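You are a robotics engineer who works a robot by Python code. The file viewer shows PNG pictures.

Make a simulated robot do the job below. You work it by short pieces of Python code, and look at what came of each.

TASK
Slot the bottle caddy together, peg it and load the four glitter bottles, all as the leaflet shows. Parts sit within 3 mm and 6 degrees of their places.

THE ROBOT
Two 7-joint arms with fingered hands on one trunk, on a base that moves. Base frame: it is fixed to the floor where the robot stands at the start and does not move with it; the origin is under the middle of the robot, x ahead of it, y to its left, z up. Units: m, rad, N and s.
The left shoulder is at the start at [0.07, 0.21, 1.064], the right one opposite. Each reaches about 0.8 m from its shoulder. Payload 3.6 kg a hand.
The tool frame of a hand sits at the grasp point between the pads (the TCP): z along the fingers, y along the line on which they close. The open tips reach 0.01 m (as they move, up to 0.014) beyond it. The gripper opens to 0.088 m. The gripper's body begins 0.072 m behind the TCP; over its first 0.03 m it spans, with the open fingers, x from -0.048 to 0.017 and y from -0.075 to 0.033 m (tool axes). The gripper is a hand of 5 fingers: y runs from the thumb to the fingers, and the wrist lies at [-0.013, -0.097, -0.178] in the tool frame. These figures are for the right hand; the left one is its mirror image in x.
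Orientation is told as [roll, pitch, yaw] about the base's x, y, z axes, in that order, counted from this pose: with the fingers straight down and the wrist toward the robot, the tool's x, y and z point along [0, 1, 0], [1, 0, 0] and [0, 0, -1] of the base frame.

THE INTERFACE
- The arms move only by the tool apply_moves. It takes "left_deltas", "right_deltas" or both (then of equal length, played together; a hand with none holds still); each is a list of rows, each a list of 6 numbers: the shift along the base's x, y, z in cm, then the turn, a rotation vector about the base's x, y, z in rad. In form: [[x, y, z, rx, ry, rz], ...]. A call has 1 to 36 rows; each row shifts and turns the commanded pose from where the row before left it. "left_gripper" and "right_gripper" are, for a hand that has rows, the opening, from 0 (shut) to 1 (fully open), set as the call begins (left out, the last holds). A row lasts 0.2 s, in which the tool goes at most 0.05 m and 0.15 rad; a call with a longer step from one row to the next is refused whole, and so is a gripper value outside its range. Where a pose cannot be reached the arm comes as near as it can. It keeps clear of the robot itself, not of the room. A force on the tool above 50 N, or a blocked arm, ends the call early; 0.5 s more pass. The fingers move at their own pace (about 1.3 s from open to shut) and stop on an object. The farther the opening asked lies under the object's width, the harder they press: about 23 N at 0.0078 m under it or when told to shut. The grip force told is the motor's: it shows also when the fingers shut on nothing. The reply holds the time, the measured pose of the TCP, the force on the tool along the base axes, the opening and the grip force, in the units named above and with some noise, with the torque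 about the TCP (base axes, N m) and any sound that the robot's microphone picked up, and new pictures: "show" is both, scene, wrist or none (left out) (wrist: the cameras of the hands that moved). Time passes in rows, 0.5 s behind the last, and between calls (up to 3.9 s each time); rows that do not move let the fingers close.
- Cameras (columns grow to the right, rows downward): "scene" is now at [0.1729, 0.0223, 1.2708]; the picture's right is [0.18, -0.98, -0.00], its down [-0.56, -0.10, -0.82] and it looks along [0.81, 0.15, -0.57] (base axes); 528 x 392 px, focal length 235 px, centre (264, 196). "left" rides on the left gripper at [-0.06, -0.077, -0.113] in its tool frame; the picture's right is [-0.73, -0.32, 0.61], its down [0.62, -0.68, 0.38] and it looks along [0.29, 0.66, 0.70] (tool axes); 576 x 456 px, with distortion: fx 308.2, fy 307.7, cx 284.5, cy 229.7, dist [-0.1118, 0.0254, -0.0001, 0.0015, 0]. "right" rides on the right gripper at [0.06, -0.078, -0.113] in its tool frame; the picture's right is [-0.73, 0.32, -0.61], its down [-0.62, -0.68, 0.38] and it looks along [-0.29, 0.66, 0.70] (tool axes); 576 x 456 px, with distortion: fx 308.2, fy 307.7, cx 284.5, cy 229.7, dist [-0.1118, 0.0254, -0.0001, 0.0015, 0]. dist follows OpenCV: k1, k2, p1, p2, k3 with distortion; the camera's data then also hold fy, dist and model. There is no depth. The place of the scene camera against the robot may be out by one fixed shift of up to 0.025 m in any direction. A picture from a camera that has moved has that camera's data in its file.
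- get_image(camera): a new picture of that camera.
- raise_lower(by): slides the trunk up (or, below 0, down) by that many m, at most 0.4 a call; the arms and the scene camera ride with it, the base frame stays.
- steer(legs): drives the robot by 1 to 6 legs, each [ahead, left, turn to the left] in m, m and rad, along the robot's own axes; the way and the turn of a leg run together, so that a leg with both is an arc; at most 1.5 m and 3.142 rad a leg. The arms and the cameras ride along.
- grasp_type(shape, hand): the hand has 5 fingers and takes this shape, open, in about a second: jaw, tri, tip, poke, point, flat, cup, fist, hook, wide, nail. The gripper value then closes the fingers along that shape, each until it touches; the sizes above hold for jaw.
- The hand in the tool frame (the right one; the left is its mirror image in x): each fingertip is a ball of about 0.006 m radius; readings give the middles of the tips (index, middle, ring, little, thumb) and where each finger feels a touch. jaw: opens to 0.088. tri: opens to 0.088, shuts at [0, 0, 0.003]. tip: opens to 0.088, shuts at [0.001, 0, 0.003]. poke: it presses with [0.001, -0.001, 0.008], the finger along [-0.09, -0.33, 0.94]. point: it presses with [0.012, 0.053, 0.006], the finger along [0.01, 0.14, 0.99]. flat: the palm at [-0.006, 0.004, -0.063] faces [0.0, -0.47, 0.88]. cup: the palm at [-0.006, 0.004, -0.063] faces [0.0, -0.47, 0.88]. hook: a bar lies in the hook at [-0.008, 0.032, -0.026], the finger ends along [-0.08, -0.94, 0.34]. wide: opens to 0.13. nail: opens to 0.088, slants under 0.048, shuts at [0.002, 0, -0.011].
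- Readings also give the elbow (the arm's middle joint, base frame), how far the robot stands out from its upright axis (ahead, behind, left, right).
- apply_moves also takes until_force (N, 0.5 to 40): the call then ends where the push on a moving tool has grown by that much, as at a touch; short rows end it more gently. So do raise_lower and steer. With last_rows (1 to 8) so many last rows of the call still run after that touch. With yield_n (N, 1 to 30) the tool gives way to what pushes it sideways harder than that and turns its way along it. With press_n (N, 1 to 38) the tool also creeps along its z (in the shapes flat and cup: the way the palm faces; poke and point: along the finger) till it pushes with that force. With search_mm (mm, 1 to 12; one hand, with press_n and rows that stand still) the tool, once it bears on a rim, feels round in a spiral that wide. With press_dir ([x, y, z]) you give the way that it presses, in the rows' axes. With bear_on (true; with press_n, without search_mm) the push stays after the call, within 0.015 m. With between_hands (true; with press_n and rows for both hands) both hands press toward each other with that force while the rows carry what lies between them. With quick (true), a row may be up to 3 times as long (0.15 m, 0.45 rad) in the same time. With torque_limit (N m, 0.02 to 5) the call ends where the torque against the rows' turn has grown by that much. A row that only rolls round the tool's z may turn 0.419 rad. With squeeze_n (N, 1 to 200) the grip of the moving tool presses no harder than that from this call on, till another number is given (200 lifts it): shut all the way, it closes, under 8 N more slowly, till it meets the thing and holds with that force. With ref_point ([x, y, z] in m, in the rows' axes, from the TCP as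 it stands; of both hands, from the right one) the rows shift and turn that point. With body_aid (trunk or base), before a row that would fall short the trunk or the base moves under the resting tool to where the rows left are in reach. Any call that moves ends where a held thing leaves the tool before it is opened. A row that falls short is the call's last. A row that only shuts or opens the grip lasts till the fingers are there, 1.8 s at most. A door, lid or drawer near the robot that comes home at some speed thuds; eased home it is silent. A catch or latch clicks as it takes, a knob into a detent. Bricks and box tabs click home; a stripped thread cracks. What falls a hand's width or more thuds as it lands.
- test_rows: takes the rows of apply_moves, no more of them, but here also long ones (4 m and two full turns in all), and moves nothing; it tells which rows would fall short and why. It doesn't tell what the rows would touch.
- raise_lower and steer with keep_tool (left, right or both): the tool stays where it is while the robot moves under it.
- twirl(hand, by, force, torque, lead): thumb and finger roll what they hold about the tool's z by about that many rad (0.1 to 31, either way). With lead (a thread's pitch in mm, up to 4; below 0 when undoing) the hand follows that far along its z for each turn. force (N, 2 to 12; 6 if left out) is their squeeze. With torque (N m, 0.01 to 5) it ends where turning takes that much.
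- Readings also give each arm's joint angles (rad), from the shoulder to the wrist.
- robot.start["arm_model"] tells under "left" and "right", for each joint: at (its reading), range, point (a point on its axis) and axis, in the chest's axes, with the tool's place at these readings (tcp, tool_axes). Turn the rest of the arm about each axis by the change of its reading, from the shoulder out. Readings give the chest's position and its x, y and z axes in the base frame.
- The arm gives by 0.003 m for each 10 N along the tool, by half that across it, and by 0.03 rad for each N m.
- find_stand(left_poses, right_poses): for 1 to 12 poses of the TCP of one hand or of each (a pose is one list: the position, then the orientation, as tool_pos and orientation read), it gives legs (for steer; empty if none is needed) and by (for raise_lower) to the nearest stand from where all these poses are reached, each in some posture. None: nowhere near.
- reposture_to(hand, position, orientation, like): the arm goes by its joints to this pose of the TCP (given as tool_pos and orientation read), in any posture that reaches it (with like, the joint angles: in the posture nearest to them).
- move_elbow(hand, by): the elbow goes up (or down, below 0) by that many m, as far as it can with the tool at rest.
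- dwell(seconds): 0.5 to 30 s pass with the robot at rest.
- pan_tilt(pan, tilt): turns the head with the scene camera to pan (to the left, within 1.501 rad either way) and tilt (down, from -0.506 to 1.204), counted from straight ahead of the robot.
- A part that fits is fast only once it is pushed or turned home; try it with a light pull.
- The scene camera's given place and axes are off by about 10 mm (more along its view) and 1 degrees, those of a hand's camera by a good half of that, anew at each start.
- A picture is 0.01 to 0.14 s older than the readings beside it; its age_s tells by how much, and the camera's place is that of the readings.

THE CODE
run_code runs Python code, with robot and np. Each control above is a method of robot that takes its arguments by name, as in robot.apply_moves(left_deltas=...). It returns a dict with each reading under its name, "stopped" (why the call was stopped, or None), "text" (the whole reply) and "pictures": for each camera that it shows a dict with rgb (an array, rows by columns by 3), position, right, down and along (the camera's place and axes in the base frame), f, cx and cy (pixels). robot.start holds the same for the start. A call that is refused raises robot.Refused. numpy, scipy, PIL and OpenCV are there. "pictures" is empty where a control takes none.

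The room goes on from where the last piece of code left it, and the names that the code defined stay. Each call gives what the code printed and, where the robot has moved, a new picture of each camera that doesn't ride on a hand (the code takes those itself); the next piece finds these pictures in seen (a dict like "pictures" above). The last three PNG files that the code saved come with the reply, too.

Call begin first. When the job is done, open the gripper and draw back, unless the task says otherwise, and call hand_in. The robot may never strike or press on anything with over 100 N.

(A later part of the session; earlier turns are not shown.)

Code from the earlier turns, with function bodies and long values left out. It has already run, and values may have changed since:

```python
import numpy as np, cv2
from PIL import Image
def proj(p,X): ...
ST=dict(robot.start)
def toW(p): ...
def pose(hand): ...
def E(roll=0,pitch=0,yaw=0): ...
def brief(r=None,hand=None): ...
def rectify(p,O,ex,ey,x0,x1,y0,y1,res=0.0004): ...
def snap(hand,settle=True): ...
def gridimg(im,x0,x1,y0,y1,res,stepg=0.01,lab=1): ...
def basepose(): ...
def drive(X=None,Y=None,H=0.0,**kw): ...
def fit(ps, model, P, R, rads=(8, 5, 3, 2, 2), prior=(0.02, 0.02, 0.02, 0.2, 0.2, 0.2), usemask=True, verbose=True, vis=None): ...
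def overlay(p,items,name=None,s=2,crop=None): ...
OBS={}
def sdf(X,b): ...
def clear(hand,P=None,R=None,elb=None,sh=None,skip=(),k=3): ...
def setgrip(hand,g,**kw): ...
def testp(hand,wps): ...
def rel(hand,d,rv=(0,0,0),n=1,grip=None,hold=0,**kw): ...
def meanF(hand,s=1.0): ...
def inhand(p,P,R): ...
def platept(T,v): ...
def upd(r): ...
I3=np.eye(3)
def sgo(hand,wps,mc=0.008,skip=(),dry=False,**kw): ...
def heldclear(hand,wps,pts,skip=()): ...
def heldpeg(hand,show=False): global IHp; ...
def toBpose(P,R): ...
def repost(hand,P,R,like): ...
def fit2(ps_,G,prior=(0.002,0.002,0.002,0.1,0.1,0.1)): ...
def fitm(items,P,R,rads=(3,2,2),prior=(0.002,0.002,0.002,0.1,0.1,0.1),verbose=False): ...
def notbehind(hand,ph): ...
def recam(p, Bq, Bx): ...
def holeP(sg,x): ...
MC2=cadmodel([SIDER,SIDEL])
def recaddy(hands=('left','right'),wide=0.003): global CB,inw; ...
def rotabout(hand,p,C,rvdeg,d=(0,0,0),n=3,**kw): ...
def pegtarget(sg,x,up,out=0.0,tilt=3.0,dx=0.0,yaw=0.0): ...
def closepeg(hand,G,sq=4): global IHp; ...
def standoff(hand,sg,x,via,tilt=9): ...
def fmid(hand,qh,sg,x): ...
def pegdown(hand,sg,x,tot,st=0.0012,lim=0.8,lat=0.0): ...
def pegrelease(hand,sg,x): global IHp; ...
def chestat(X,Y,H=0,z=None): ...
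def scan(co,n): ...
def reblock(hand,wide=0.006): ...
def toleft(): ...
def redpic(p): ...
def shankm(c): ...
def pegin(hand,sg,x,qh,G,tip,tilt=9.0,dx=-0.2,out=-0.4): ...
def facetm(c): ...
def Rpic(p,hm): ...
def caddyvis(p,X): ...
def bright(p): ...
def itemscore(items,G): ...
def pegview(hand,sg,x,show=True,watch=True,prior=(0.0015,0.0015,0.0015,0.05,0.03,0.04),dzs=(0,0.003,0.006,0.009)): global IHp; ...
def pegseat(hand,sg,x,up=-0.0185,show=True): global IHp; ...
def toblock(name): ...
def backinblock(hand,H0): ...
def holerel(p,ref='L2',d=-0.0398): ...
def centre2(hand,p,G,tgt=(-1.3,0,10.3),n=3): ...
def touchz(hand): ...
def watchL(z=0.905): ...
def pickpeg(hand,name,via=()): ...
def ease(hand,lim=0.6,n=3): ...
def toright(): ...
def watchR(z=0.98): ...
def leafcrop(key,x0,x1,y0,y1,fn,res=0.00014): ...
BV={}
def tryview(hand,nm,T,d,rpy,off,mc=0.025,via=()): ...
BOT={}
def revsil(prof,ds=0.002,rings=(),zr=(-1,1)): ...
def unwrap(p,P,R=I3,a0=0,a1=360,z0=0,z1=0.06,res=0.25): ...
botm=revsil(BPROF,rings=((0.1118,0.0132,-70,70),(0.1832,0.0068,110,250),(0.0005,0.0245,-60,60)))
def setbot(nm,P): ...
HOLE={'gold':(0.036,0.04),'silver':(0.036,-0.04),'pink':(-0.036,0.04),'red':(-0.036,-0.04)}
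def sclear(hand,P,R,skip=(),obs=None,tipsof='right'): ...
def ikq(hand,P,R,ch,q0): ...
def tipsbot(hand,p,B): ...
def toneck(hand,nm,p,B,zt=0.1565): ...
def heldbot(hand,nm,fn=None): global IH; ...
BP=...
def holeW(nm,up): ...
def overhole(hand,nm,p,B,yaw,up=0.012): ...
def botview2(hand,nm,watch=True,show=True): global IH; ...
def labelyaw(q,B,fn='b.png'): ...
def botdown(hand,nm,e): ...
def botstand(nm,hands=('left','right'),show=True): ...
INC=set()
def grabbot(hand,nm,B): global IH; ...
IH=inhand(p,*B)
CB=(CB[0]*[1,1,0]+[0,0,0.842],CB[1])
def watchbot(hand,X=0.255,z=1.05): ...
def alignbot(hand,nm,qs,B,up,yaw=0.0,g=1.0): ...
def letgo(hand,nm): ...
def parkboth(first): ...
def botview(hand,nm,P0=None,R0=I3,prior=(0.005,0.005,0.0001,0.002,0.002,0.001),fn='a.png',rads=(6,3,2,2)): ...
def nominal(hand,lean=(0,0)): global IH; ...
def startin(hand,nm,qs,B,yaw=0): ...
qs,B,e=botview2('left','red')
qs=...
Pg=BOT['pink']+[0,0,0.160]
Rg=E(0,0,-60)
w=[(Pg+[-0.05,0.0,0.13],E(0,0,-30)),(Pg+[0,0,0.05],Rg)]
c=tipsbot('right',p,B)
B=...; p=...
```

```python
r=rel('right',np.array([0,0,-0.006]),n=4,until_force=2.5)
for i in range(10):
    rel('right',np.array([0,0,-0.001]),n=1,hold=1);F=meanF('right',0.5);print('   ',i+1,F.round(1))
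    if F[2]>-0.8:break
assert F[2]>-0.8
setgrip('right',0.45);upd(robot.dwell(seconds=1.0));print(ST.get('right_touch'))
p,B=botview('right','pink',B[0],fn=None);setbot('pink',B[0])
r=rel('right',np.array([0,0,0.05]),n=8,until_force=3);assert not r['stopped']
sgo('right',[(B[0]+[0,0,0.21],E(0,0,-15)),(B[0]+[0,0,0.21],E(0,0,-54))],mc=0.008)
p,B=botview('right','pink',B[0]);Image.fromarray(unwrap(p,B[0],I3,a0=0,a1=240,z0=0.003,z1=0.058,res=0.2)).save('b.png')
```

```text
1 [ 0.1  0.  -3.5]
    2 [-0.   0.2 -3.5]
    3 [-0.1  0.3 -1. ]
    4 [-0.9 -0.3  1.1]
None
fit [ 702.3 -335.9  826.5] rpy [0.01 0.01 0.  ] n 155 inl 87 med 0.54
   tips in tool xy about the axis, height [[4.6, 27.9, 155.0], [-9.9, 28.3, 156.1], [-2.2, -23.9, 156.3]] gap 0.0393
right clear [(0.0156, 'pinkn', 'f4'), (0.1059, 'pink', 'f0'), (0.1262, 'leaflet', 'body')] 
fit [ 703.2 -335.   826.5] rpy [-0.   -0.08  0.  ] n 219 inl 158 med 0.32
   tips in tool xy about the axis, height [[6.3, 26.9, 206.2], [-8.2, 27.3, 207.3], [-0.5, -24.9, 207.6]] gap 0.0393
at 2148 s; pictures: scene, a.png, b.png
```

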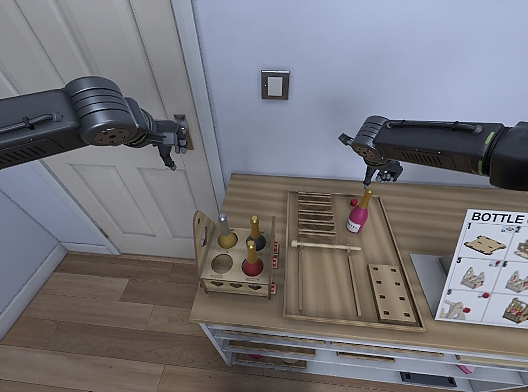

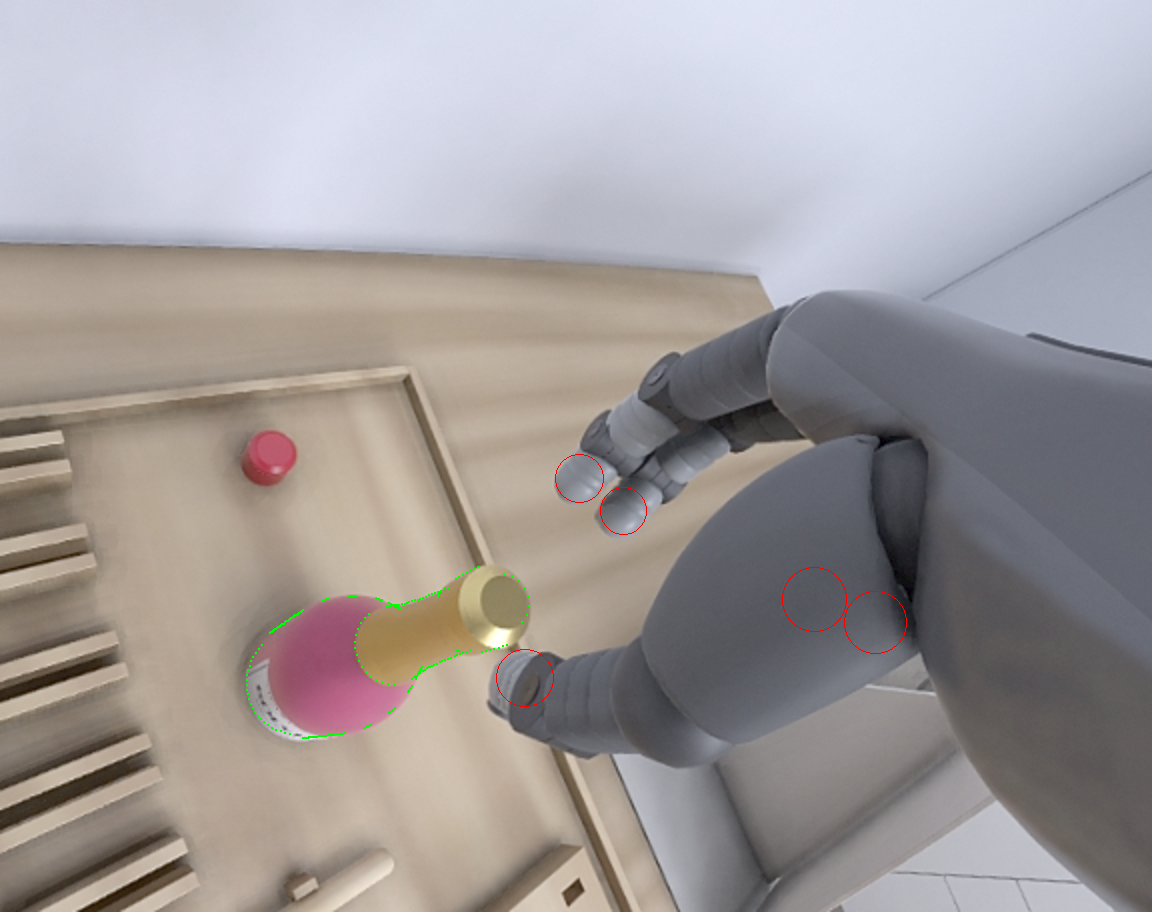

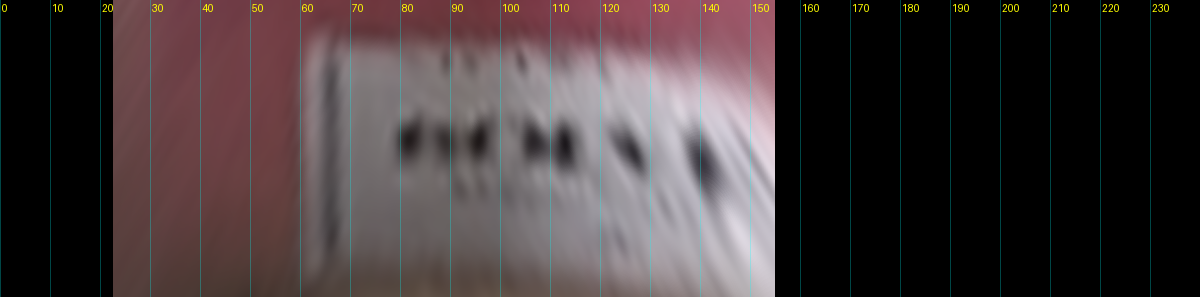

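```python
p,B=toneck('right','pink',p,B,zt=0.156);c=tipsbot('right',p,B)
assert np.abs(c[:2]).max()<0.0025
p,B=grabbot('right','pink',B);nominal('right');del OBS['pink'],OBS['pinkn']
PR,RR=pose('right');b=basepose()
w=[(PR+[0,0,0.115],RR),(np.array([0.64,-0.30,1.112]),E(0,0,-25)),(np.array([0.575,b[1]-0.155,1.112]),E(0,0,-1.5))]
print(heldclear('right',w,BP));sgo('right',w,step=0.02,rstep=0.08);p,B=heldbot('right','pink')
drive(-0.155,None);print(pose('right')[0]);drive(-0.155,0.205);p,B=heldbot('right','pink');brief()
ps_=recaddy(hands=('right',),wide=0.005);overlay(bright(ps_[0]),[(MC2,*CB),(botm,*B)],'b.png',2)
```

```text
fit [ 701.4 -335.4  826.5] rpy [-0.02 -0.07  0.  ] n 166 inl 116 med 0.44
   tips in tool xy about the axis, height [[7.9, 24.8, 155.6], [-6.6, 25.2, 156.7], [1.1, -27.0, 157.0]] gap 0.0393
[ 0.77 -0.13  0.21] 0.0134 [[0.0057, 0.008, 0.0037], [-0.0054, 0.009, 0.0034], None, None, [0.0007, -0.0101, 0.0022]]
[ 0.33 -0.57  0.12] 0.0115 16.2 [[0.0073, 0.0076, 0.0038], [-0.006, 0.0098, 0.0029], None, None, [0.0001, -0.0099, 0.0025]]
  bottle [ 701.7 -335.2  827.3] lean(deg, bottom toward X,Y) [ 0.51 -0.37] pinch [  0.3   2.6 156.1] gap 0.0112 F [ 0.2 -0.6 -0.6] [1, 1, 0, 0, 1]
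weight [-0.13  0.42 -3.54]
  bottle [ 700.2 -334.6  835.6] lean(deg, bottom toward X,Y) [0.05 0.02] pinch [  1.1   1.4 155.2] gap 0.0109 F [-0.3  0.  -3.8] [1, 1, 0, 0, 1]
  bottle [ 699.7 -333.1  836.6] lean(deg, bottom toward X,Y) [-0.11  0.5 ] pinch [  0.5   0.5 154.5] gap 0.0109 F [ 0.2 -0.2 -3.5] [1, 1, 0, 0, 1]
[(0.0245, 'table'), (0.0585, 'rod'), (0.0943, 'rimR')]
right clear [(0.1557, 'leaflet', 'palm'), (0.1649, 'rod', 'f4'), (0.1705, 'cs-1_3', 'cam')] 
  bottle [ 572.9 -253.6  952.1] lean(deg, bottom toward X,Y) [-0.61  0.91] pinch [  0.7   0.9 154.7] gap 0.0107 F [-0.  -0.2 -3.6] [1, 1, 0, 0, 1]
base [-0.1566 -0.1012 -0.0032] None
[ 0.3798 -0.2539  1.1096]
base [-0.1572  0.2065 -0.0032] None
  bottle [377.3  50.7 953.4] lean(deg, bottom toward X,Y) [-1.24  0.17] pinch [  0.7   0.8 154.9] gap 0.0111 F [-0.3 -0.1 -3.9] [1, 1, 0, 0, 1]
left p [0.3979 0.4542 1.1703] rpy [-0.  -7.9 -0. ] F [ 0.   0.  -0.8] T [-0.02 -0.05 -0.01] gap 0.0353 gf 0.0
right p [0.3811 0.0512 1.1113] rpy [ 0.1  0.2 -1.7] F [-0.2 -0.1 -3.2] T [ 0.03 -0.01 -0.04] gap 0.0111 gf 15.8
track2 [517.   15.7 842.3] rpy [-0.09 -0.    0.29] [[520.0, 1137.0]]
at 2177 s; pictures: scene, a.png, b.png
```

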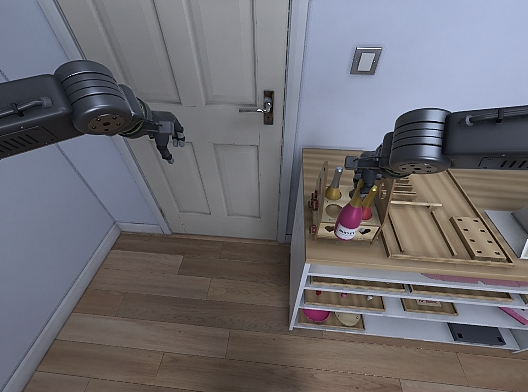

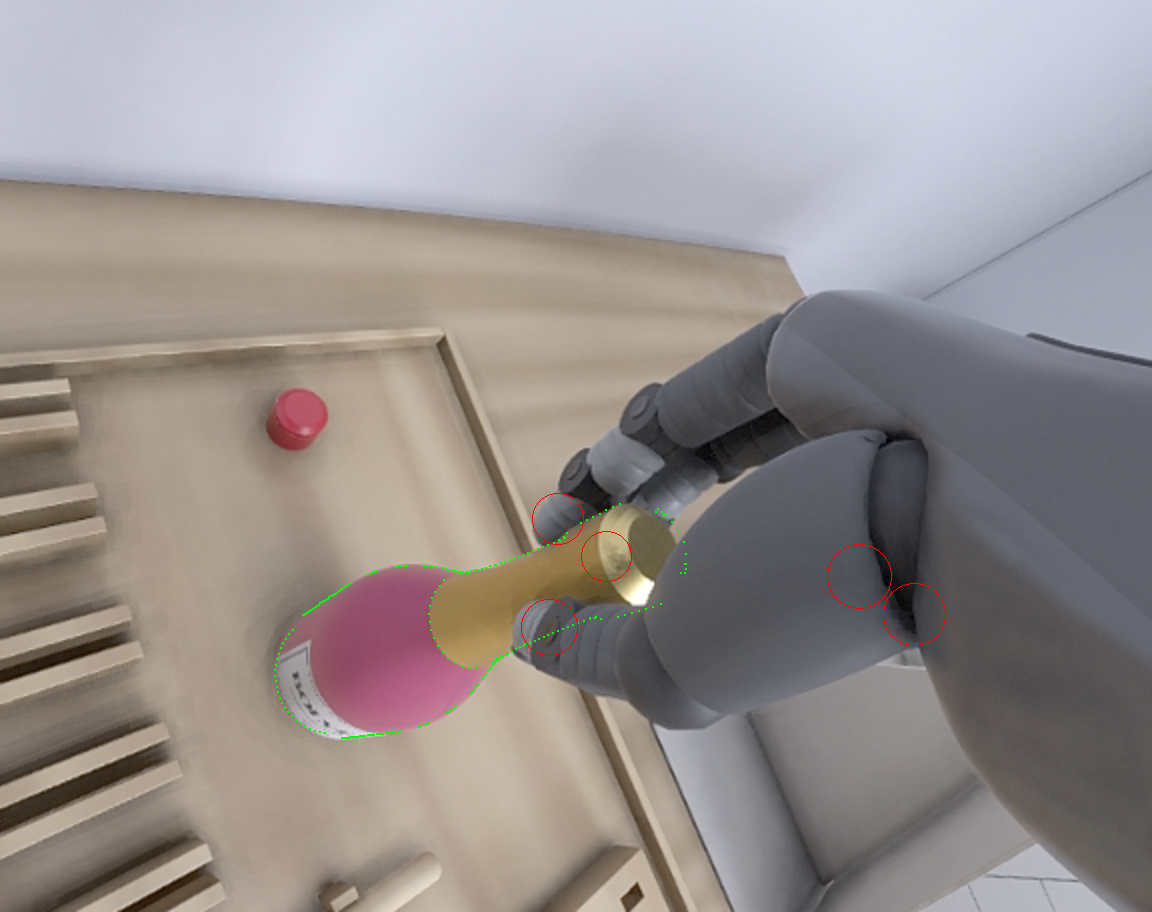

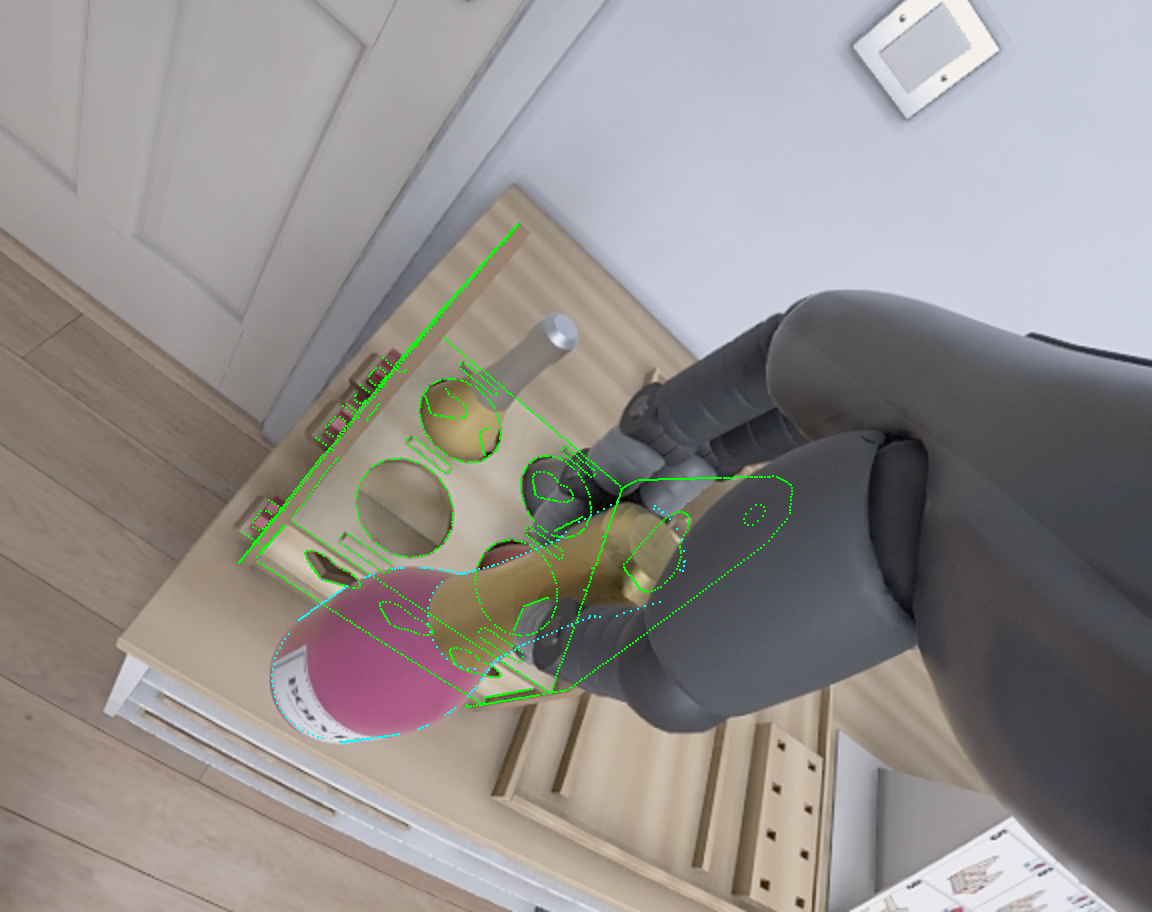

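```python
for n_ in INC:setbot(n_,platept(CB,[*HOLE[n_],0.0]))
p,B=overhole('right','pink',p,B,-1.5)
watchbot('left',X=0.19,z=1.04);qs,B,e=botview2('right','pink');labelyaw(qs[1],B)
```

```text
[(0.0179, 'cs1_0'), (0.0181, 'cs1_1'), (0.0182, 'cs1_2')]
right clear [(0.0389, 'cs1_3', 'f0'), (0.0678, 'cs1_2', 'f0'), (0.0793, 'goldn', 'f1')] 
  bottle [477.3  55.2 944.1] lean(deg, bottom toward X,Y) [-1.47 -0.  ] pinch [  1.5   1.3 155.1] gap 0.0112 F [-0.1 -0.  -3.3] [1, 1, 0, 0, 1]
[0.3245 0.1092 0.9802] 0.10843543710245646 0.051318918544282735
left clear [(0.089, 'cs1_0', 'f1'), (0.0919, 'cs1_1', 'f1'), (0.1037, 'caddy', 'f1')] 
  caddy seen [-1.5 -0.5  0.4] [-1.3  0.2 -0.2] 0.2 0.35
  1 cam: bottom-hole [-2.5 -1.7 24.5] neck-hole [ 1.9 -2.6] F [-0.   0.1 -3.4]
  2 cam: bottom-hole [-2.4 -1.  23.7] neck-hole [ 1.7 -2.5] F [-0.   0.1 -3.4]
at 2186 s; pictures: scene, a.png, b.png
```

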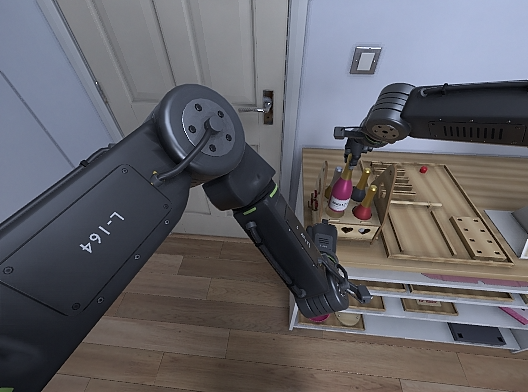

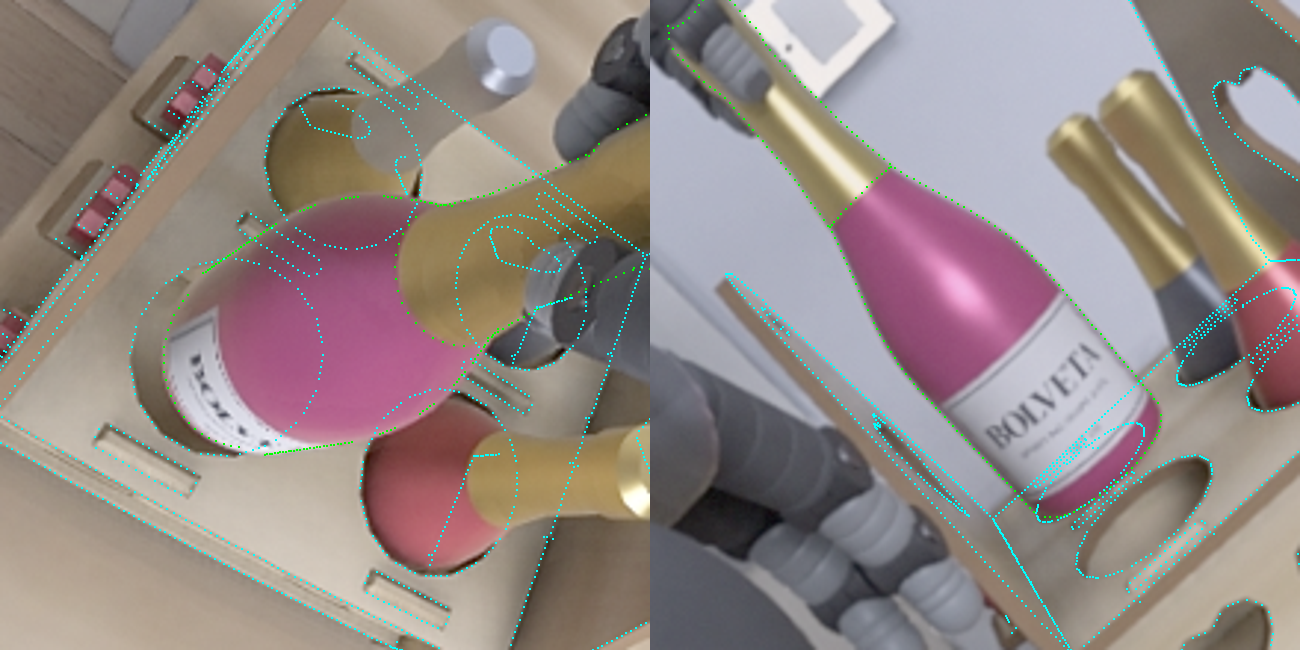

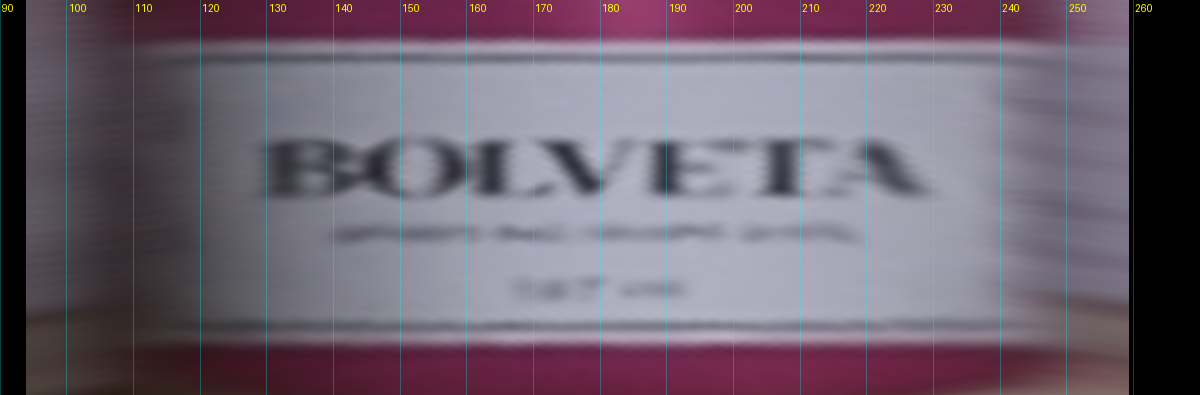

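```python
qs,B,e=startin('right','pink',qs,B,yaw=0.6)
```

```text
caddy seen [-0.9 -0.  -0. ] [-1.2  0.1 -0.2] 0.49 0.34
  1 cam: bottom-hole [-2.4  4.2  8.1] neck-hole [-0.9  2.3] F [-0.5 -0.1 -3.5]
  2 cam: bottom-hole [-1.9  3.7  5.7] neck-hole [-0.3  2.4] F [-0.5 -0.1 -3.5]
  caddy seen [-0.9 -0.  -0. ] [-1.2  0.1 -0.3] 0.48 0.35
  1 cam: bottom-hole [-1.3  3.4  7.5] neck-hole [-1.1  1.8] F [-0.2  0.  -3.5]
  2 cam: bottom-hole [-0.9  2.9  5.6] neck-hole [-0.3  1.9] F [-0.2  0.  -3.5]
  caddy seen [-1.1 -0.1  0.7] [-1.2  0.1 -0.2] 0.39 0.35
  1 cam: bottom-hole [1.3 1.6 6.7] neck-hole [ 0.8 -0.2] F [-0.2 -0.2 -3.7]
  2 cam: bottom-hole [1.7 1.1 4.5] neck-hole [ 1.7 -0.1] F [-0.2 -0.2 -3.7]
  caddy seen [-1.1 -0.1  0.7] [-1.3  0.1 -0.2] 0.38 0.34
  1 cam: bottom-hole [1.1 1.7 6.6] neck-hole [ 0.8 -0.1] F [-0.2  0.2 -3.4]
  2 cam: bottom-hole [1.5 1.1 4.6] neck-hole [ 1.6 -0.1] F [-0.2  0.2 -3.4]
  caddy seen [-1.1  0.2  1.2] [-1.2  0.  -0.2] 0.35 0.29
  1 cam: bottom-hole [-0.5  0.   6.4] neck-hole [-1.2 -1.7] F [ 0.2 -0.  -3.8]
  2 cam: bottom-hole [-0.2 -0.5  4.2] neck-hole [-0.3 -1.7] F [ 0.2 -0.  -3.8]
  caddy seen [-1.   0.2  1.2] [-1.2  0.  -0.2] 0.34 0.29
  1 cam: bottom-hole [-0.8 -0.1  6.4] neck-hole [-1.3 -1.6] F [-0.4 -0.4 -3.4]
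  2 cam: bottom-hole [-0.4 -0.6  4.3] neck-hole [-0.3 -1.6] F [-0.4 -0.4 -3.4]
  caddy seen [-1.1  0.7  0.7] [-1.2  0.  -0.2] 0.37 0.29
  1 cam: bottom-hole [  0.3   0.3 -13.4] neck-hole [-1.  -2.9] F [-0.   0.1 -3.5]
  2 cam: bottom-hole [  1.1  -0.2 -15.3] neck-hole [-0.5 -3. ] F [-0.   0.1 -3.5]
at 2196 s; pictures: scene, a.png
```

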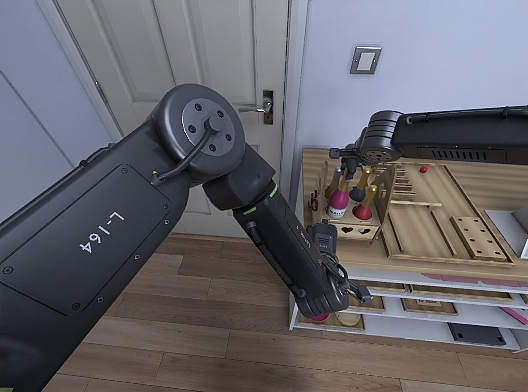

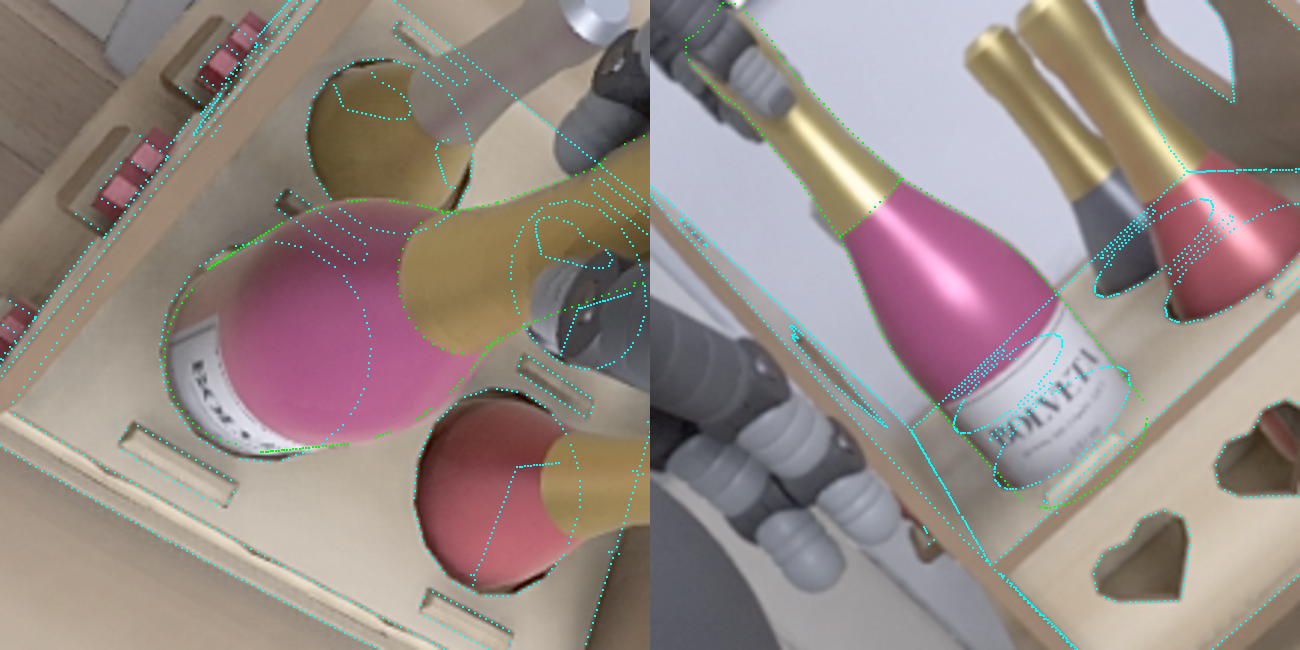

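```python
alignbot('right','pink',qs,B,-0.026,yaw=0,g=0.7);qs,B,e=botview2('right','pink',show=False)
botdown('right','pink',e);qs,B,e=botview2('right','pink')
if e[2]<-72 and toW(ST['right_mean force'])[2]>-1.5: qs,off=letgo('right','pink')
```

```text
caddy seen [-0.7 -0.4 -0.4] [-1.2 -0.  -0.2] 0.4 0.32
  1 cam: bottom-hole [  0.2   1.6 -24. ] neck-hole [1.6 0.8] F [-0.1 -0.1 -3.5]
  2 cam: bottom-hole [  1.7   0.3 -25. ] neck-hole [1.3 1.2] F [-0.1 -0.1 -3.5]
[(0.0173, 'cs1_3', 'palm'), (0.0203, 'cs1_2', 'f0'), (0.0272, 'cs1_1', 'f0')] 0.04734770254503608
[-0.2 -0.5 -3.3]
    1 [ 0.4  0.3 -3.5]
    2 [-0.1 -0.5 -2. ]
    3 [ 0.2  0.  -0.8]
  caddy seen [-0.4  1.2 -0. ] [-1.4  0.1 -0.2] 0.34 0.28
  1 cam: bottom-hole [  4.8  -0.5 -73. ] neck-hole [-0.9  2.8] F [-0.1 -0.4 -0. ]
  2 cam: bottom-hole [  3.8   0.7 -72.7] neck-hole [-1.   2.7] F [-0.1 -0.4 -0. ]
[ 0.2 -0.1  0.4] None
right clear [(0.0191, 'pinkn', 'f0'), (0.026, 'cs1_3', 'f0'), (0.0342, 'cs1_2', 'f0')] 
  caddy left [-1.4  0.1 -0.1] 0.28
  caddy right [-0.8  1.3  1.3] 0.39
fit [482.2  57.2 844.5] rpy [-0.01 -0.01  0.  ] n 218 inl 158 med 0.36
  off [1.4 1.7 2.2]
at 2212 s; pictures: scene, a.png
```

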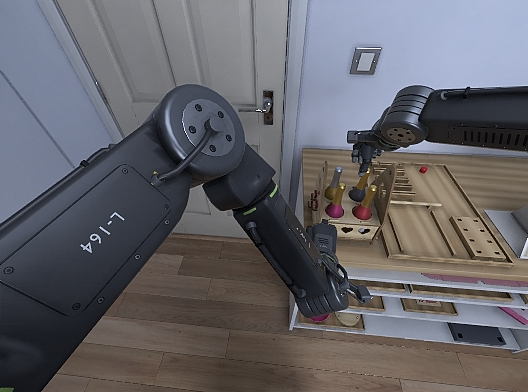

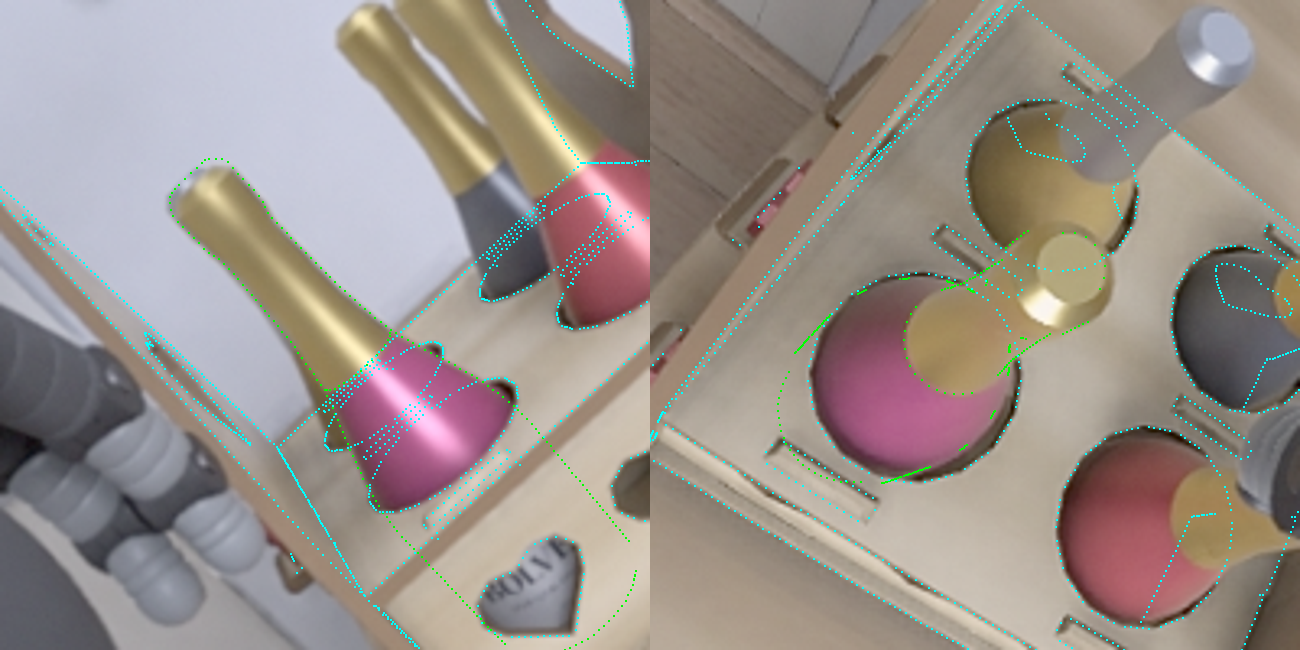

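```python
BPROF=np.array([[0,24.0],[3,26.5],[30,26.6],[62,26.6],[72,25.6],[82,23.5],[92,20.3],[102,16.7],[112,13.5],[122,11.8],[132,10.6],[141,10.0],[151,9.5],[160.5,9.2],[165,10.6],[179.5,10.6],[183.5,6.8]])/1000
botm=revsil(BPROF,rings=((0.1138,0.0131,-70,70),(0.1835,0.0068,110,250)))
topm=revsil(BPROF,rings=((0.1138,0.0131,-70,70),(0.1835,0.0068,0,350),(0.1795,0.0106,0,350)),zr=(0.08,0.18),ds=0.0015)
def allbots(qs,names=None,fn='a.png'):
    res={}
    for nm in names or HOLE:
        P0=platept(CB,[*HOLE[nm],0.0])
        def vis(p,X):
            C=p['position'];ts=np.linspace(0.02,0.95,60)[:,None,None];ok=X[:,2]>P0[2]+0.08
            for n_ in INC-{nm}:
                L=((X+(C-X)*ts)-platept(CB,[*HOLE[n_],0.0]));ok&=~((np.hypot(L[...,0],L[...,1])<np.interp(L[...,2],BPROF[:,0],BPROF[:,1],-1,-1)+0.002).any(0))
            return ok&caddyvis2(p,X)
        P,R=fit(qs,topm,P0,I3,rads=(5,3,2,2),prior=(0.004,0.004,0.0005,0.001,0.001,0.001),vis=vis,verbose=False);res[nm]=P;print('  ',nm,((P-P0)@CB[1]*1000).round(1))
    I_=Image.new('RGB',(700*len(qs),700))
    for i,q_ in enumerate(qs):
        u=proj(q_,CB[0]+[0,0,0.125]);w=140
        I_.paste(overlay(bright(q_),[(topm,P,I3) for P in res.values()],None,350/w,crop=(u[0]-w,u[1]-w,u[0]+w,u[1]+w)),(700*i,0))
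    I_.save(fn);return res
def caddyvis2(p,X):
    C=p['position'];ts=np.linspace(0.01,0.95,120)[:,None,None];Q=(X+(C-X)*ts);ok=np.ones(len(X),bool)
    for k_ in OBS:
        if k_.startswith('cs'):ok&=~(sdf(Q,OBS[k_])<0).any(0)
    return ok
_=allbots(qs)
```

```text
gold [-0.4  1.  -0.1]
   silver [ 0.6  0.5 -0.1]
   pink [ 1.9  1.6 -0.1]
   red [ 0.4 -0.7 -0.2]
at 2212 s; pictures: a.png
```

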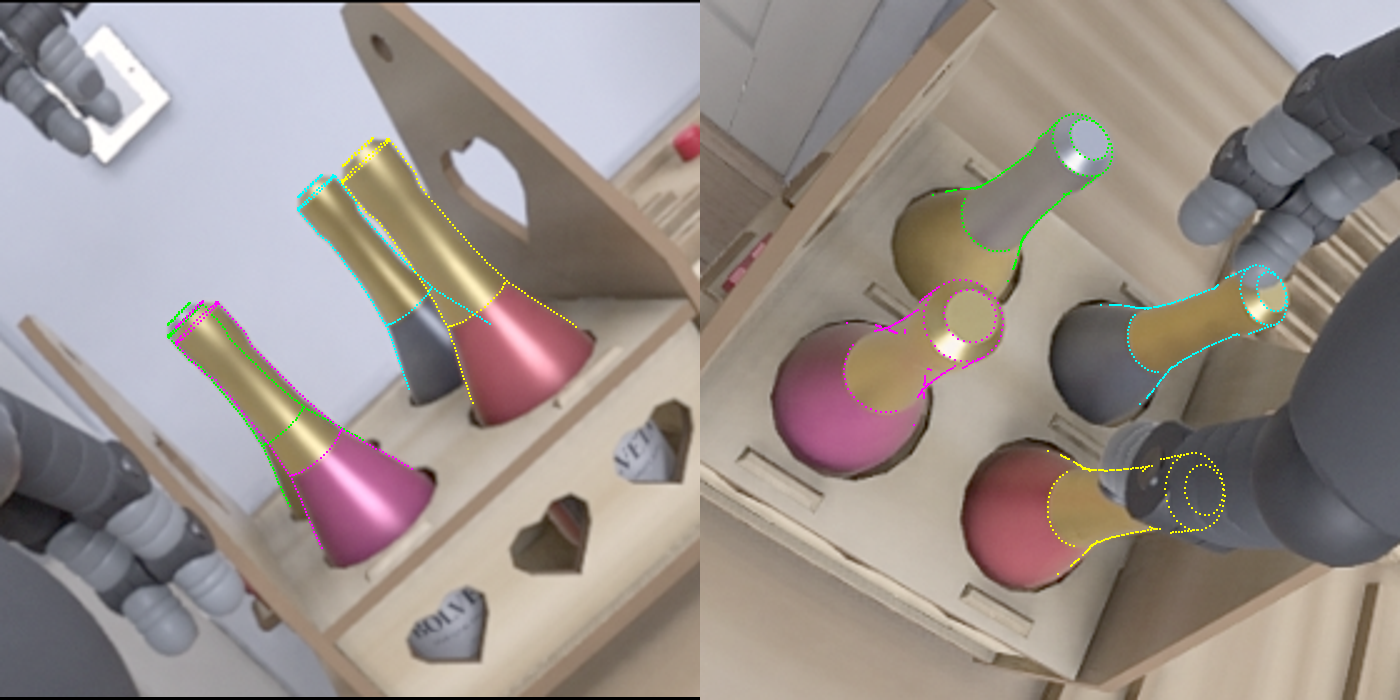

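```python
def reseat(hand,nm,off):
    global IH
    P0=platept(CB,[*HOLE[nm],0.0]);Pb=P0+[off[0],off[1],0];R=E(0,0,0)
    sgo(hand,[(Pb+[0,0,0.21],R)],skip=(),mc=0.008,grip=0.42)
    for i,zt in enumerate((0.20,0.1575,0.1575)):
        p=snap(hand);Bh=fit([p],MC2,*CB,rads=(5,3,2,2),prior=(0.003,0.003,0.002,0.002,0.002,0.01),verbose=False);q=recam(p,Bh,CB)
        c=tipsbot(hand,q,(Pb,I3));d=-0.0008*R[:,1]+[0,0,zt]-c;print('  tips',(c*1000).round(1))
        r=rel(hand,d*(1 if i<2 else 0.8),n=8 if i==1 else 2,until_force=3);assert not r['stopped']
    setgrip(hand,0.0,squeeze_n=5);print(meanF(hand,0.6).round(2));setgrip(hand,0.0,squeeze_n=16);print(meanF(hand,0.6).round(2),ST.get(hand+'_touch'))
    p=snap(hand);Bh=fit([p],MC2,*CB,rads=(5,3,2,2),prior=(0.003,0.003,0.002,0.002,0.002,0.01),verbose=False);IH=inhand(recam(p,Bh,CB),Pb,I3)
    qs,B,e=botview2(hand,nm,show=False)
    rel(hand,np.array([0,0,0.0035]),n=2,hold=1);rel(hand,np.array([-off[0],-off[1],0]),n=2,hold=2)
    return botview2(hand,nm)
qs,B,e=reseat('right','pink',CB[1]@np.array([0.0019,0.0016,0]))
```

```text
right clear [(0.0187, 'pinkn', 'f4'), (0.0249, 'cs1_3', 'f0'), (0.032, 'cs1_2', 'f0')] 
  tips [  1.1  -1.2 206.3]
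  tips [ -1.   -0.5 199.6]
  tips [ -1.4  -0.1 156.6]
[0.06 0.23 0.03]
[ 0.45  0.25 -0.13] [[0.0045, 0.0087, 0.0039], [-0.0062, 0.0094, 0.0032], None, None, [0.0006, -0.01, 0.0015]]
  caddy seen [-0.2 -0.   0.1] [-1.5  0.1 -0.2] 0.28 0.28
  1 cam: bottom-hole [  3.9  -1.3 -75.7] neck-hole [1.3 1.9] F [ 0.3  0.3 -0.1]
  2 cam: bottom-hole [  0.8   0.7 -75.4] neck-hole [0.5 1.5] F [ 0.3  0.3 -0.1]
  caddy seen [-0.6 -0.   0.6] [-1.2  0.1 -0.2] 0.25 0.32
  1 cam: bottom-hole [ -1.2  -0.  -71.8] neck-hole [-2.2 -1.2] F [-0.5  0.1 -3.5]
  2 cam: bottom-hole [  0.1  -0.7 -72.8] neck-hole [-2.4 -1.1] F [-0.5  0.1 -3.5]
at 2226 s; pictures: scene, a.png
```

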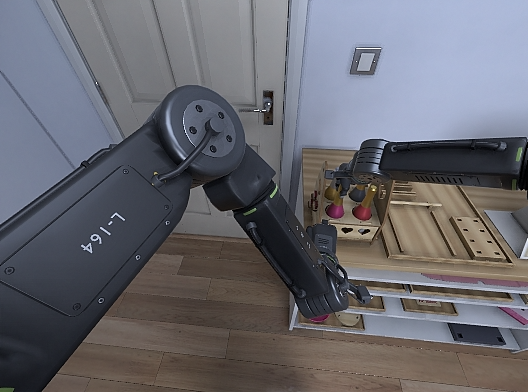

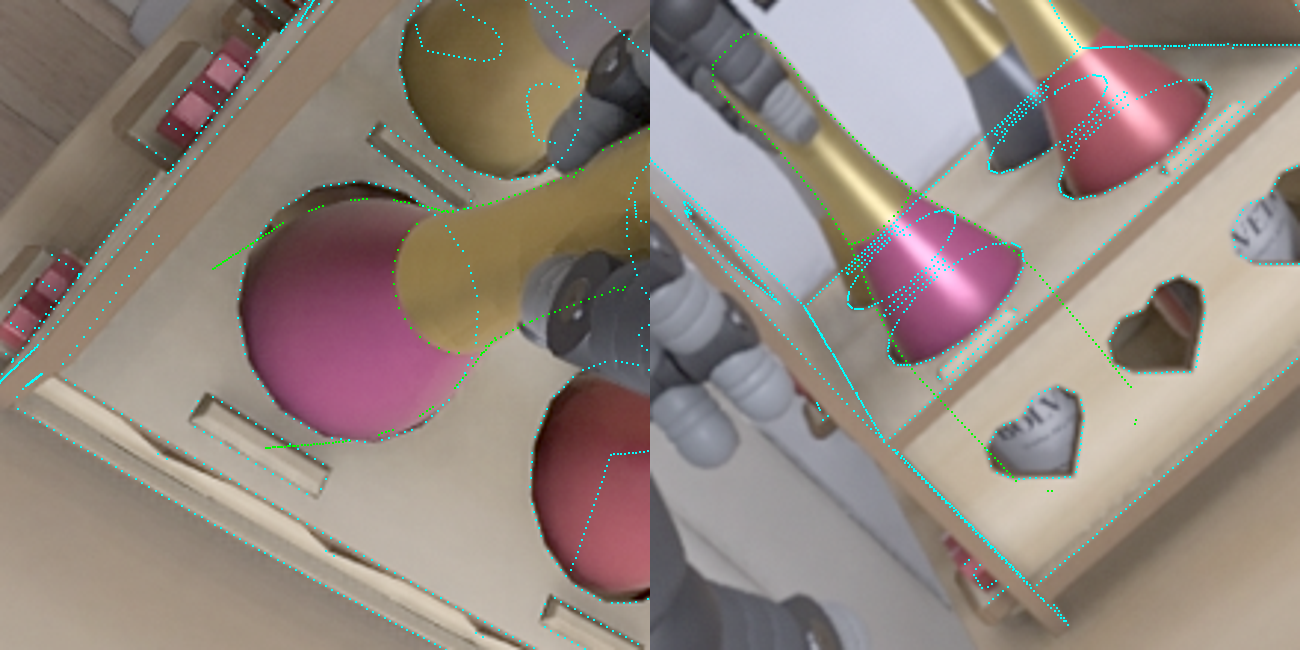

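```python
rel('right',np.array([0.0012,0.0009,0]),n=2,hold=2);qs,B,e=botview2('right','pink',show=False)
for i in range(8):
    rel('right',np.array([0,0,-0.001]),n=1,hold=1);F=meanF('right',0.5);print('   ',i+1,F.round(1))
    if F[2]>-0.8:break
assert F[2]>-0.8
qs,off=letgo('right','pink');_=allbots(qs)
```

```text
caddy seen [-1.   0.5 -0.3] [-1.3  0.1 -0.2] 0.32 0.3
  1 cam: bottom-hole [ -0.   -0.2 -72.5] neck-hole [-0.9 -0.4] F [-0.1  0.2 -3.2]
  2 cam: bottom-hole [  1.1  -1.1 -73.1] neck-hole [-1.1 -0.1] F [-0.1  0.2 -3.2]
    1 [ 0.2 -0.3 -3.5]
    2 [-0.1  0.1 -3.6]
    3 [-0.  -0.3 -2.7]
    4 [-0.4 -0.1 -1. ]
    5 [-0.8 -0.7  2.3]
[-0.1 -0.2 -0.3] None
right clear [(0.0194, 'pinkn', 'f0'), (0.0268, 'cs1_3', 'f0'), (0.0348, 'cs1_2', 'f0')] 
  caddy left [-1.2  0.1 -0.3] 0.34
  caddy right [-2.1  0.8  0.3] 0.45
fit [480.5  54.4 842.2] rpy [ 0. -0.  0.] n 200 inl 156 med 0.3
  off [-0.3 -1.2 -0. ]
   gold [-0.2  1.1  0. ]
   silver [ 0.9  0.5 -0.1]
   pink [-0.3 -1.2 -0. ]
   red [ 0.5 -0.7 -0.1]
at 2241 s; pictures: scene, a.png
```

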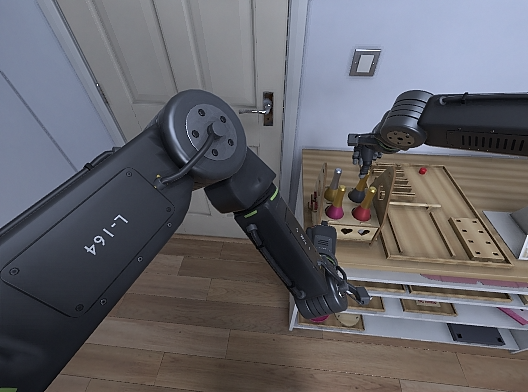

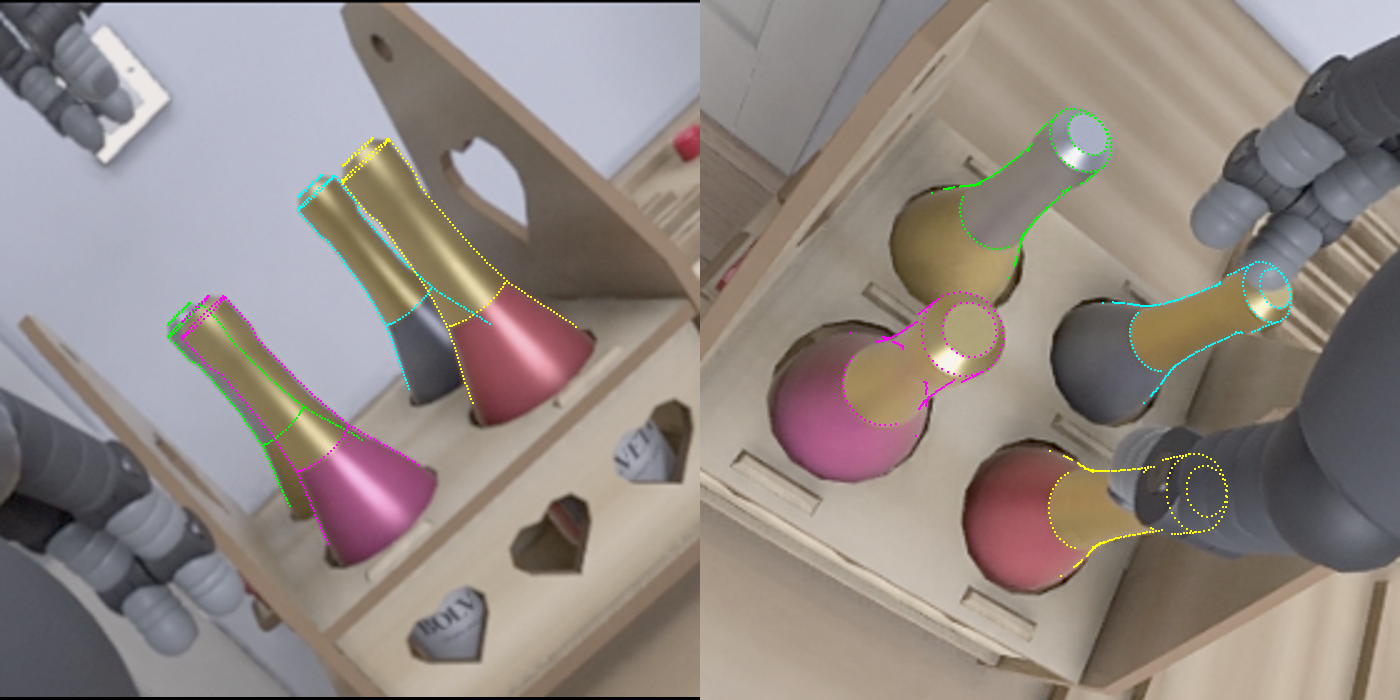

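```python
parkboth('right');drive(-0.04,-0.48);print(clear('left'),clear('right'))
w=[(np.array([0.56,-0.21,1.08]),E(0,0,0)),(np.array([0.60,-0.19,0.93]),E(0,0,0))]
sgo('left',w,mc=0.015);print(ST['left_joint angles'],clear('left'),toW(ST['left_elbow']))
BV['rod1']=snap('left');Image.fromarray(bright(BV['rod1'])['rgb'].astype(np.uint8)).resize((1152,912),Image.BICUBIC).save('a.png')
```

```text
right clear [(0.065, 'cs1_3', 'f0'), (0.0719, 'pinkn', 'f0'), (0.0795, 'redn', 'f1')] 
left clear [(0.0914, 'cs1_0', 'f1'), (0.0925, 'cs1_1', 'f1'), (0.1063, 'caddy', 'f1')] 
[2.154, 1.091, -2.182, 2.072, 1.025, -0.962, 1.192] [2.159, 1.052, -2.129, 2.047, 1.089, -0.997, 1.166]
base [-0.0337 -0.4547 -0.0152] None
[(0.144, 'cs-1_3', 'palm'), (0.174, 'cs-1_2', 'palm'), (0.204, 'redn', 'palm')] [(0.128, 'leaflet', 'palm'), (0.239, 'leafstand', 'palm'), (0.37, 'table', 'palm')]
left clear [(0.0575, 'cs-1_3', 'wrist'), (0.0594, 'cs-1_2', 'body'), (0.0649, 'cs-1_1', 'palm')] 
[1.538, 0.733, -2.145, 1.335, 0.984, -0.538, 1.131] [(0.056, 'cs-1_3', 'body'), (0.058, 'cs-1_2', 'body'), (0.063, 'cs-1_1', 'palm')] [ 0.2814 -0.0672  1.2681]
at 2255 s; pictures: scene, a.png
```

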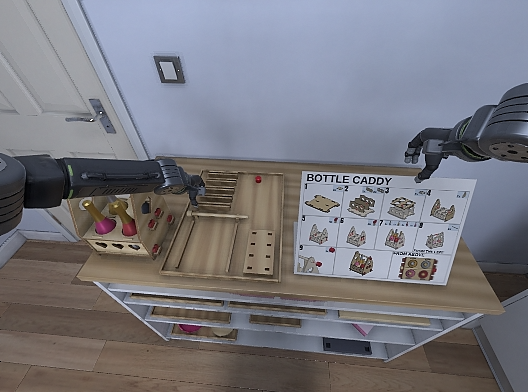

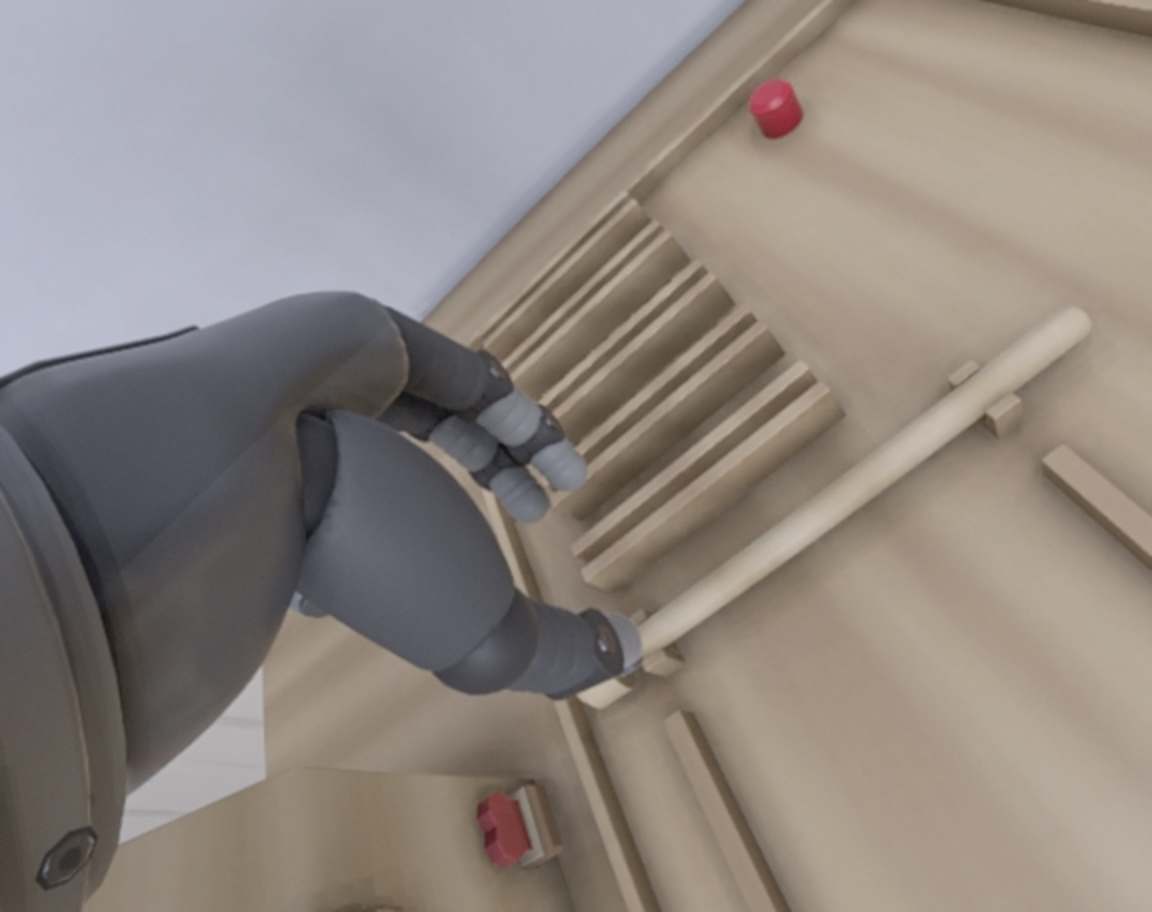

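```python
sgo('left',[(np.array([0.535,-0.175,0.90]),E(0,-10,8))],mc=0.015);print(clear('left'))
BV['rod2']=snap('left')
ims=[]
for k_ in('rod1','rod2','a1'):
    q=BV[k_];c=np.array([0.611,-0.24,0.841]);d=c-q['position'];d[1]=0;d/=np.linalg.norm(d);ex_=np.array([0,-1.,0]);ey_=np.cross(ex_,d);ey_*=np.sign(ey_[2])
    ims.append(np.array(gridimg(rectify(q,np.array([0.611,0,0.841]),ex_,ey_,0.115,0.355,-0.022,0.022,res=0.00017),0.115,0.355,-0.022,0.022,0.00017)))
Image.fromarray(np.vstack(ims)).save('a.png');Image.fromarray(BV['rod2']['rgb']).resize((1152,912),Image.BICUBIC).save('b.png')
```

```text
left clear [(0.043, 'caddy', 'palm'), (0.0502, 'cs-1_0', 'palm'), (0.0502, 'cs-1_1', 'palm')] 
[(0.044, 'caddy', 'palm'), (0.051, 'cs-1_0', 'palm'), (0.051, 'cs-1_1', 'palm')]
at 2257 s; pictures: scene, a.png, b.png
```

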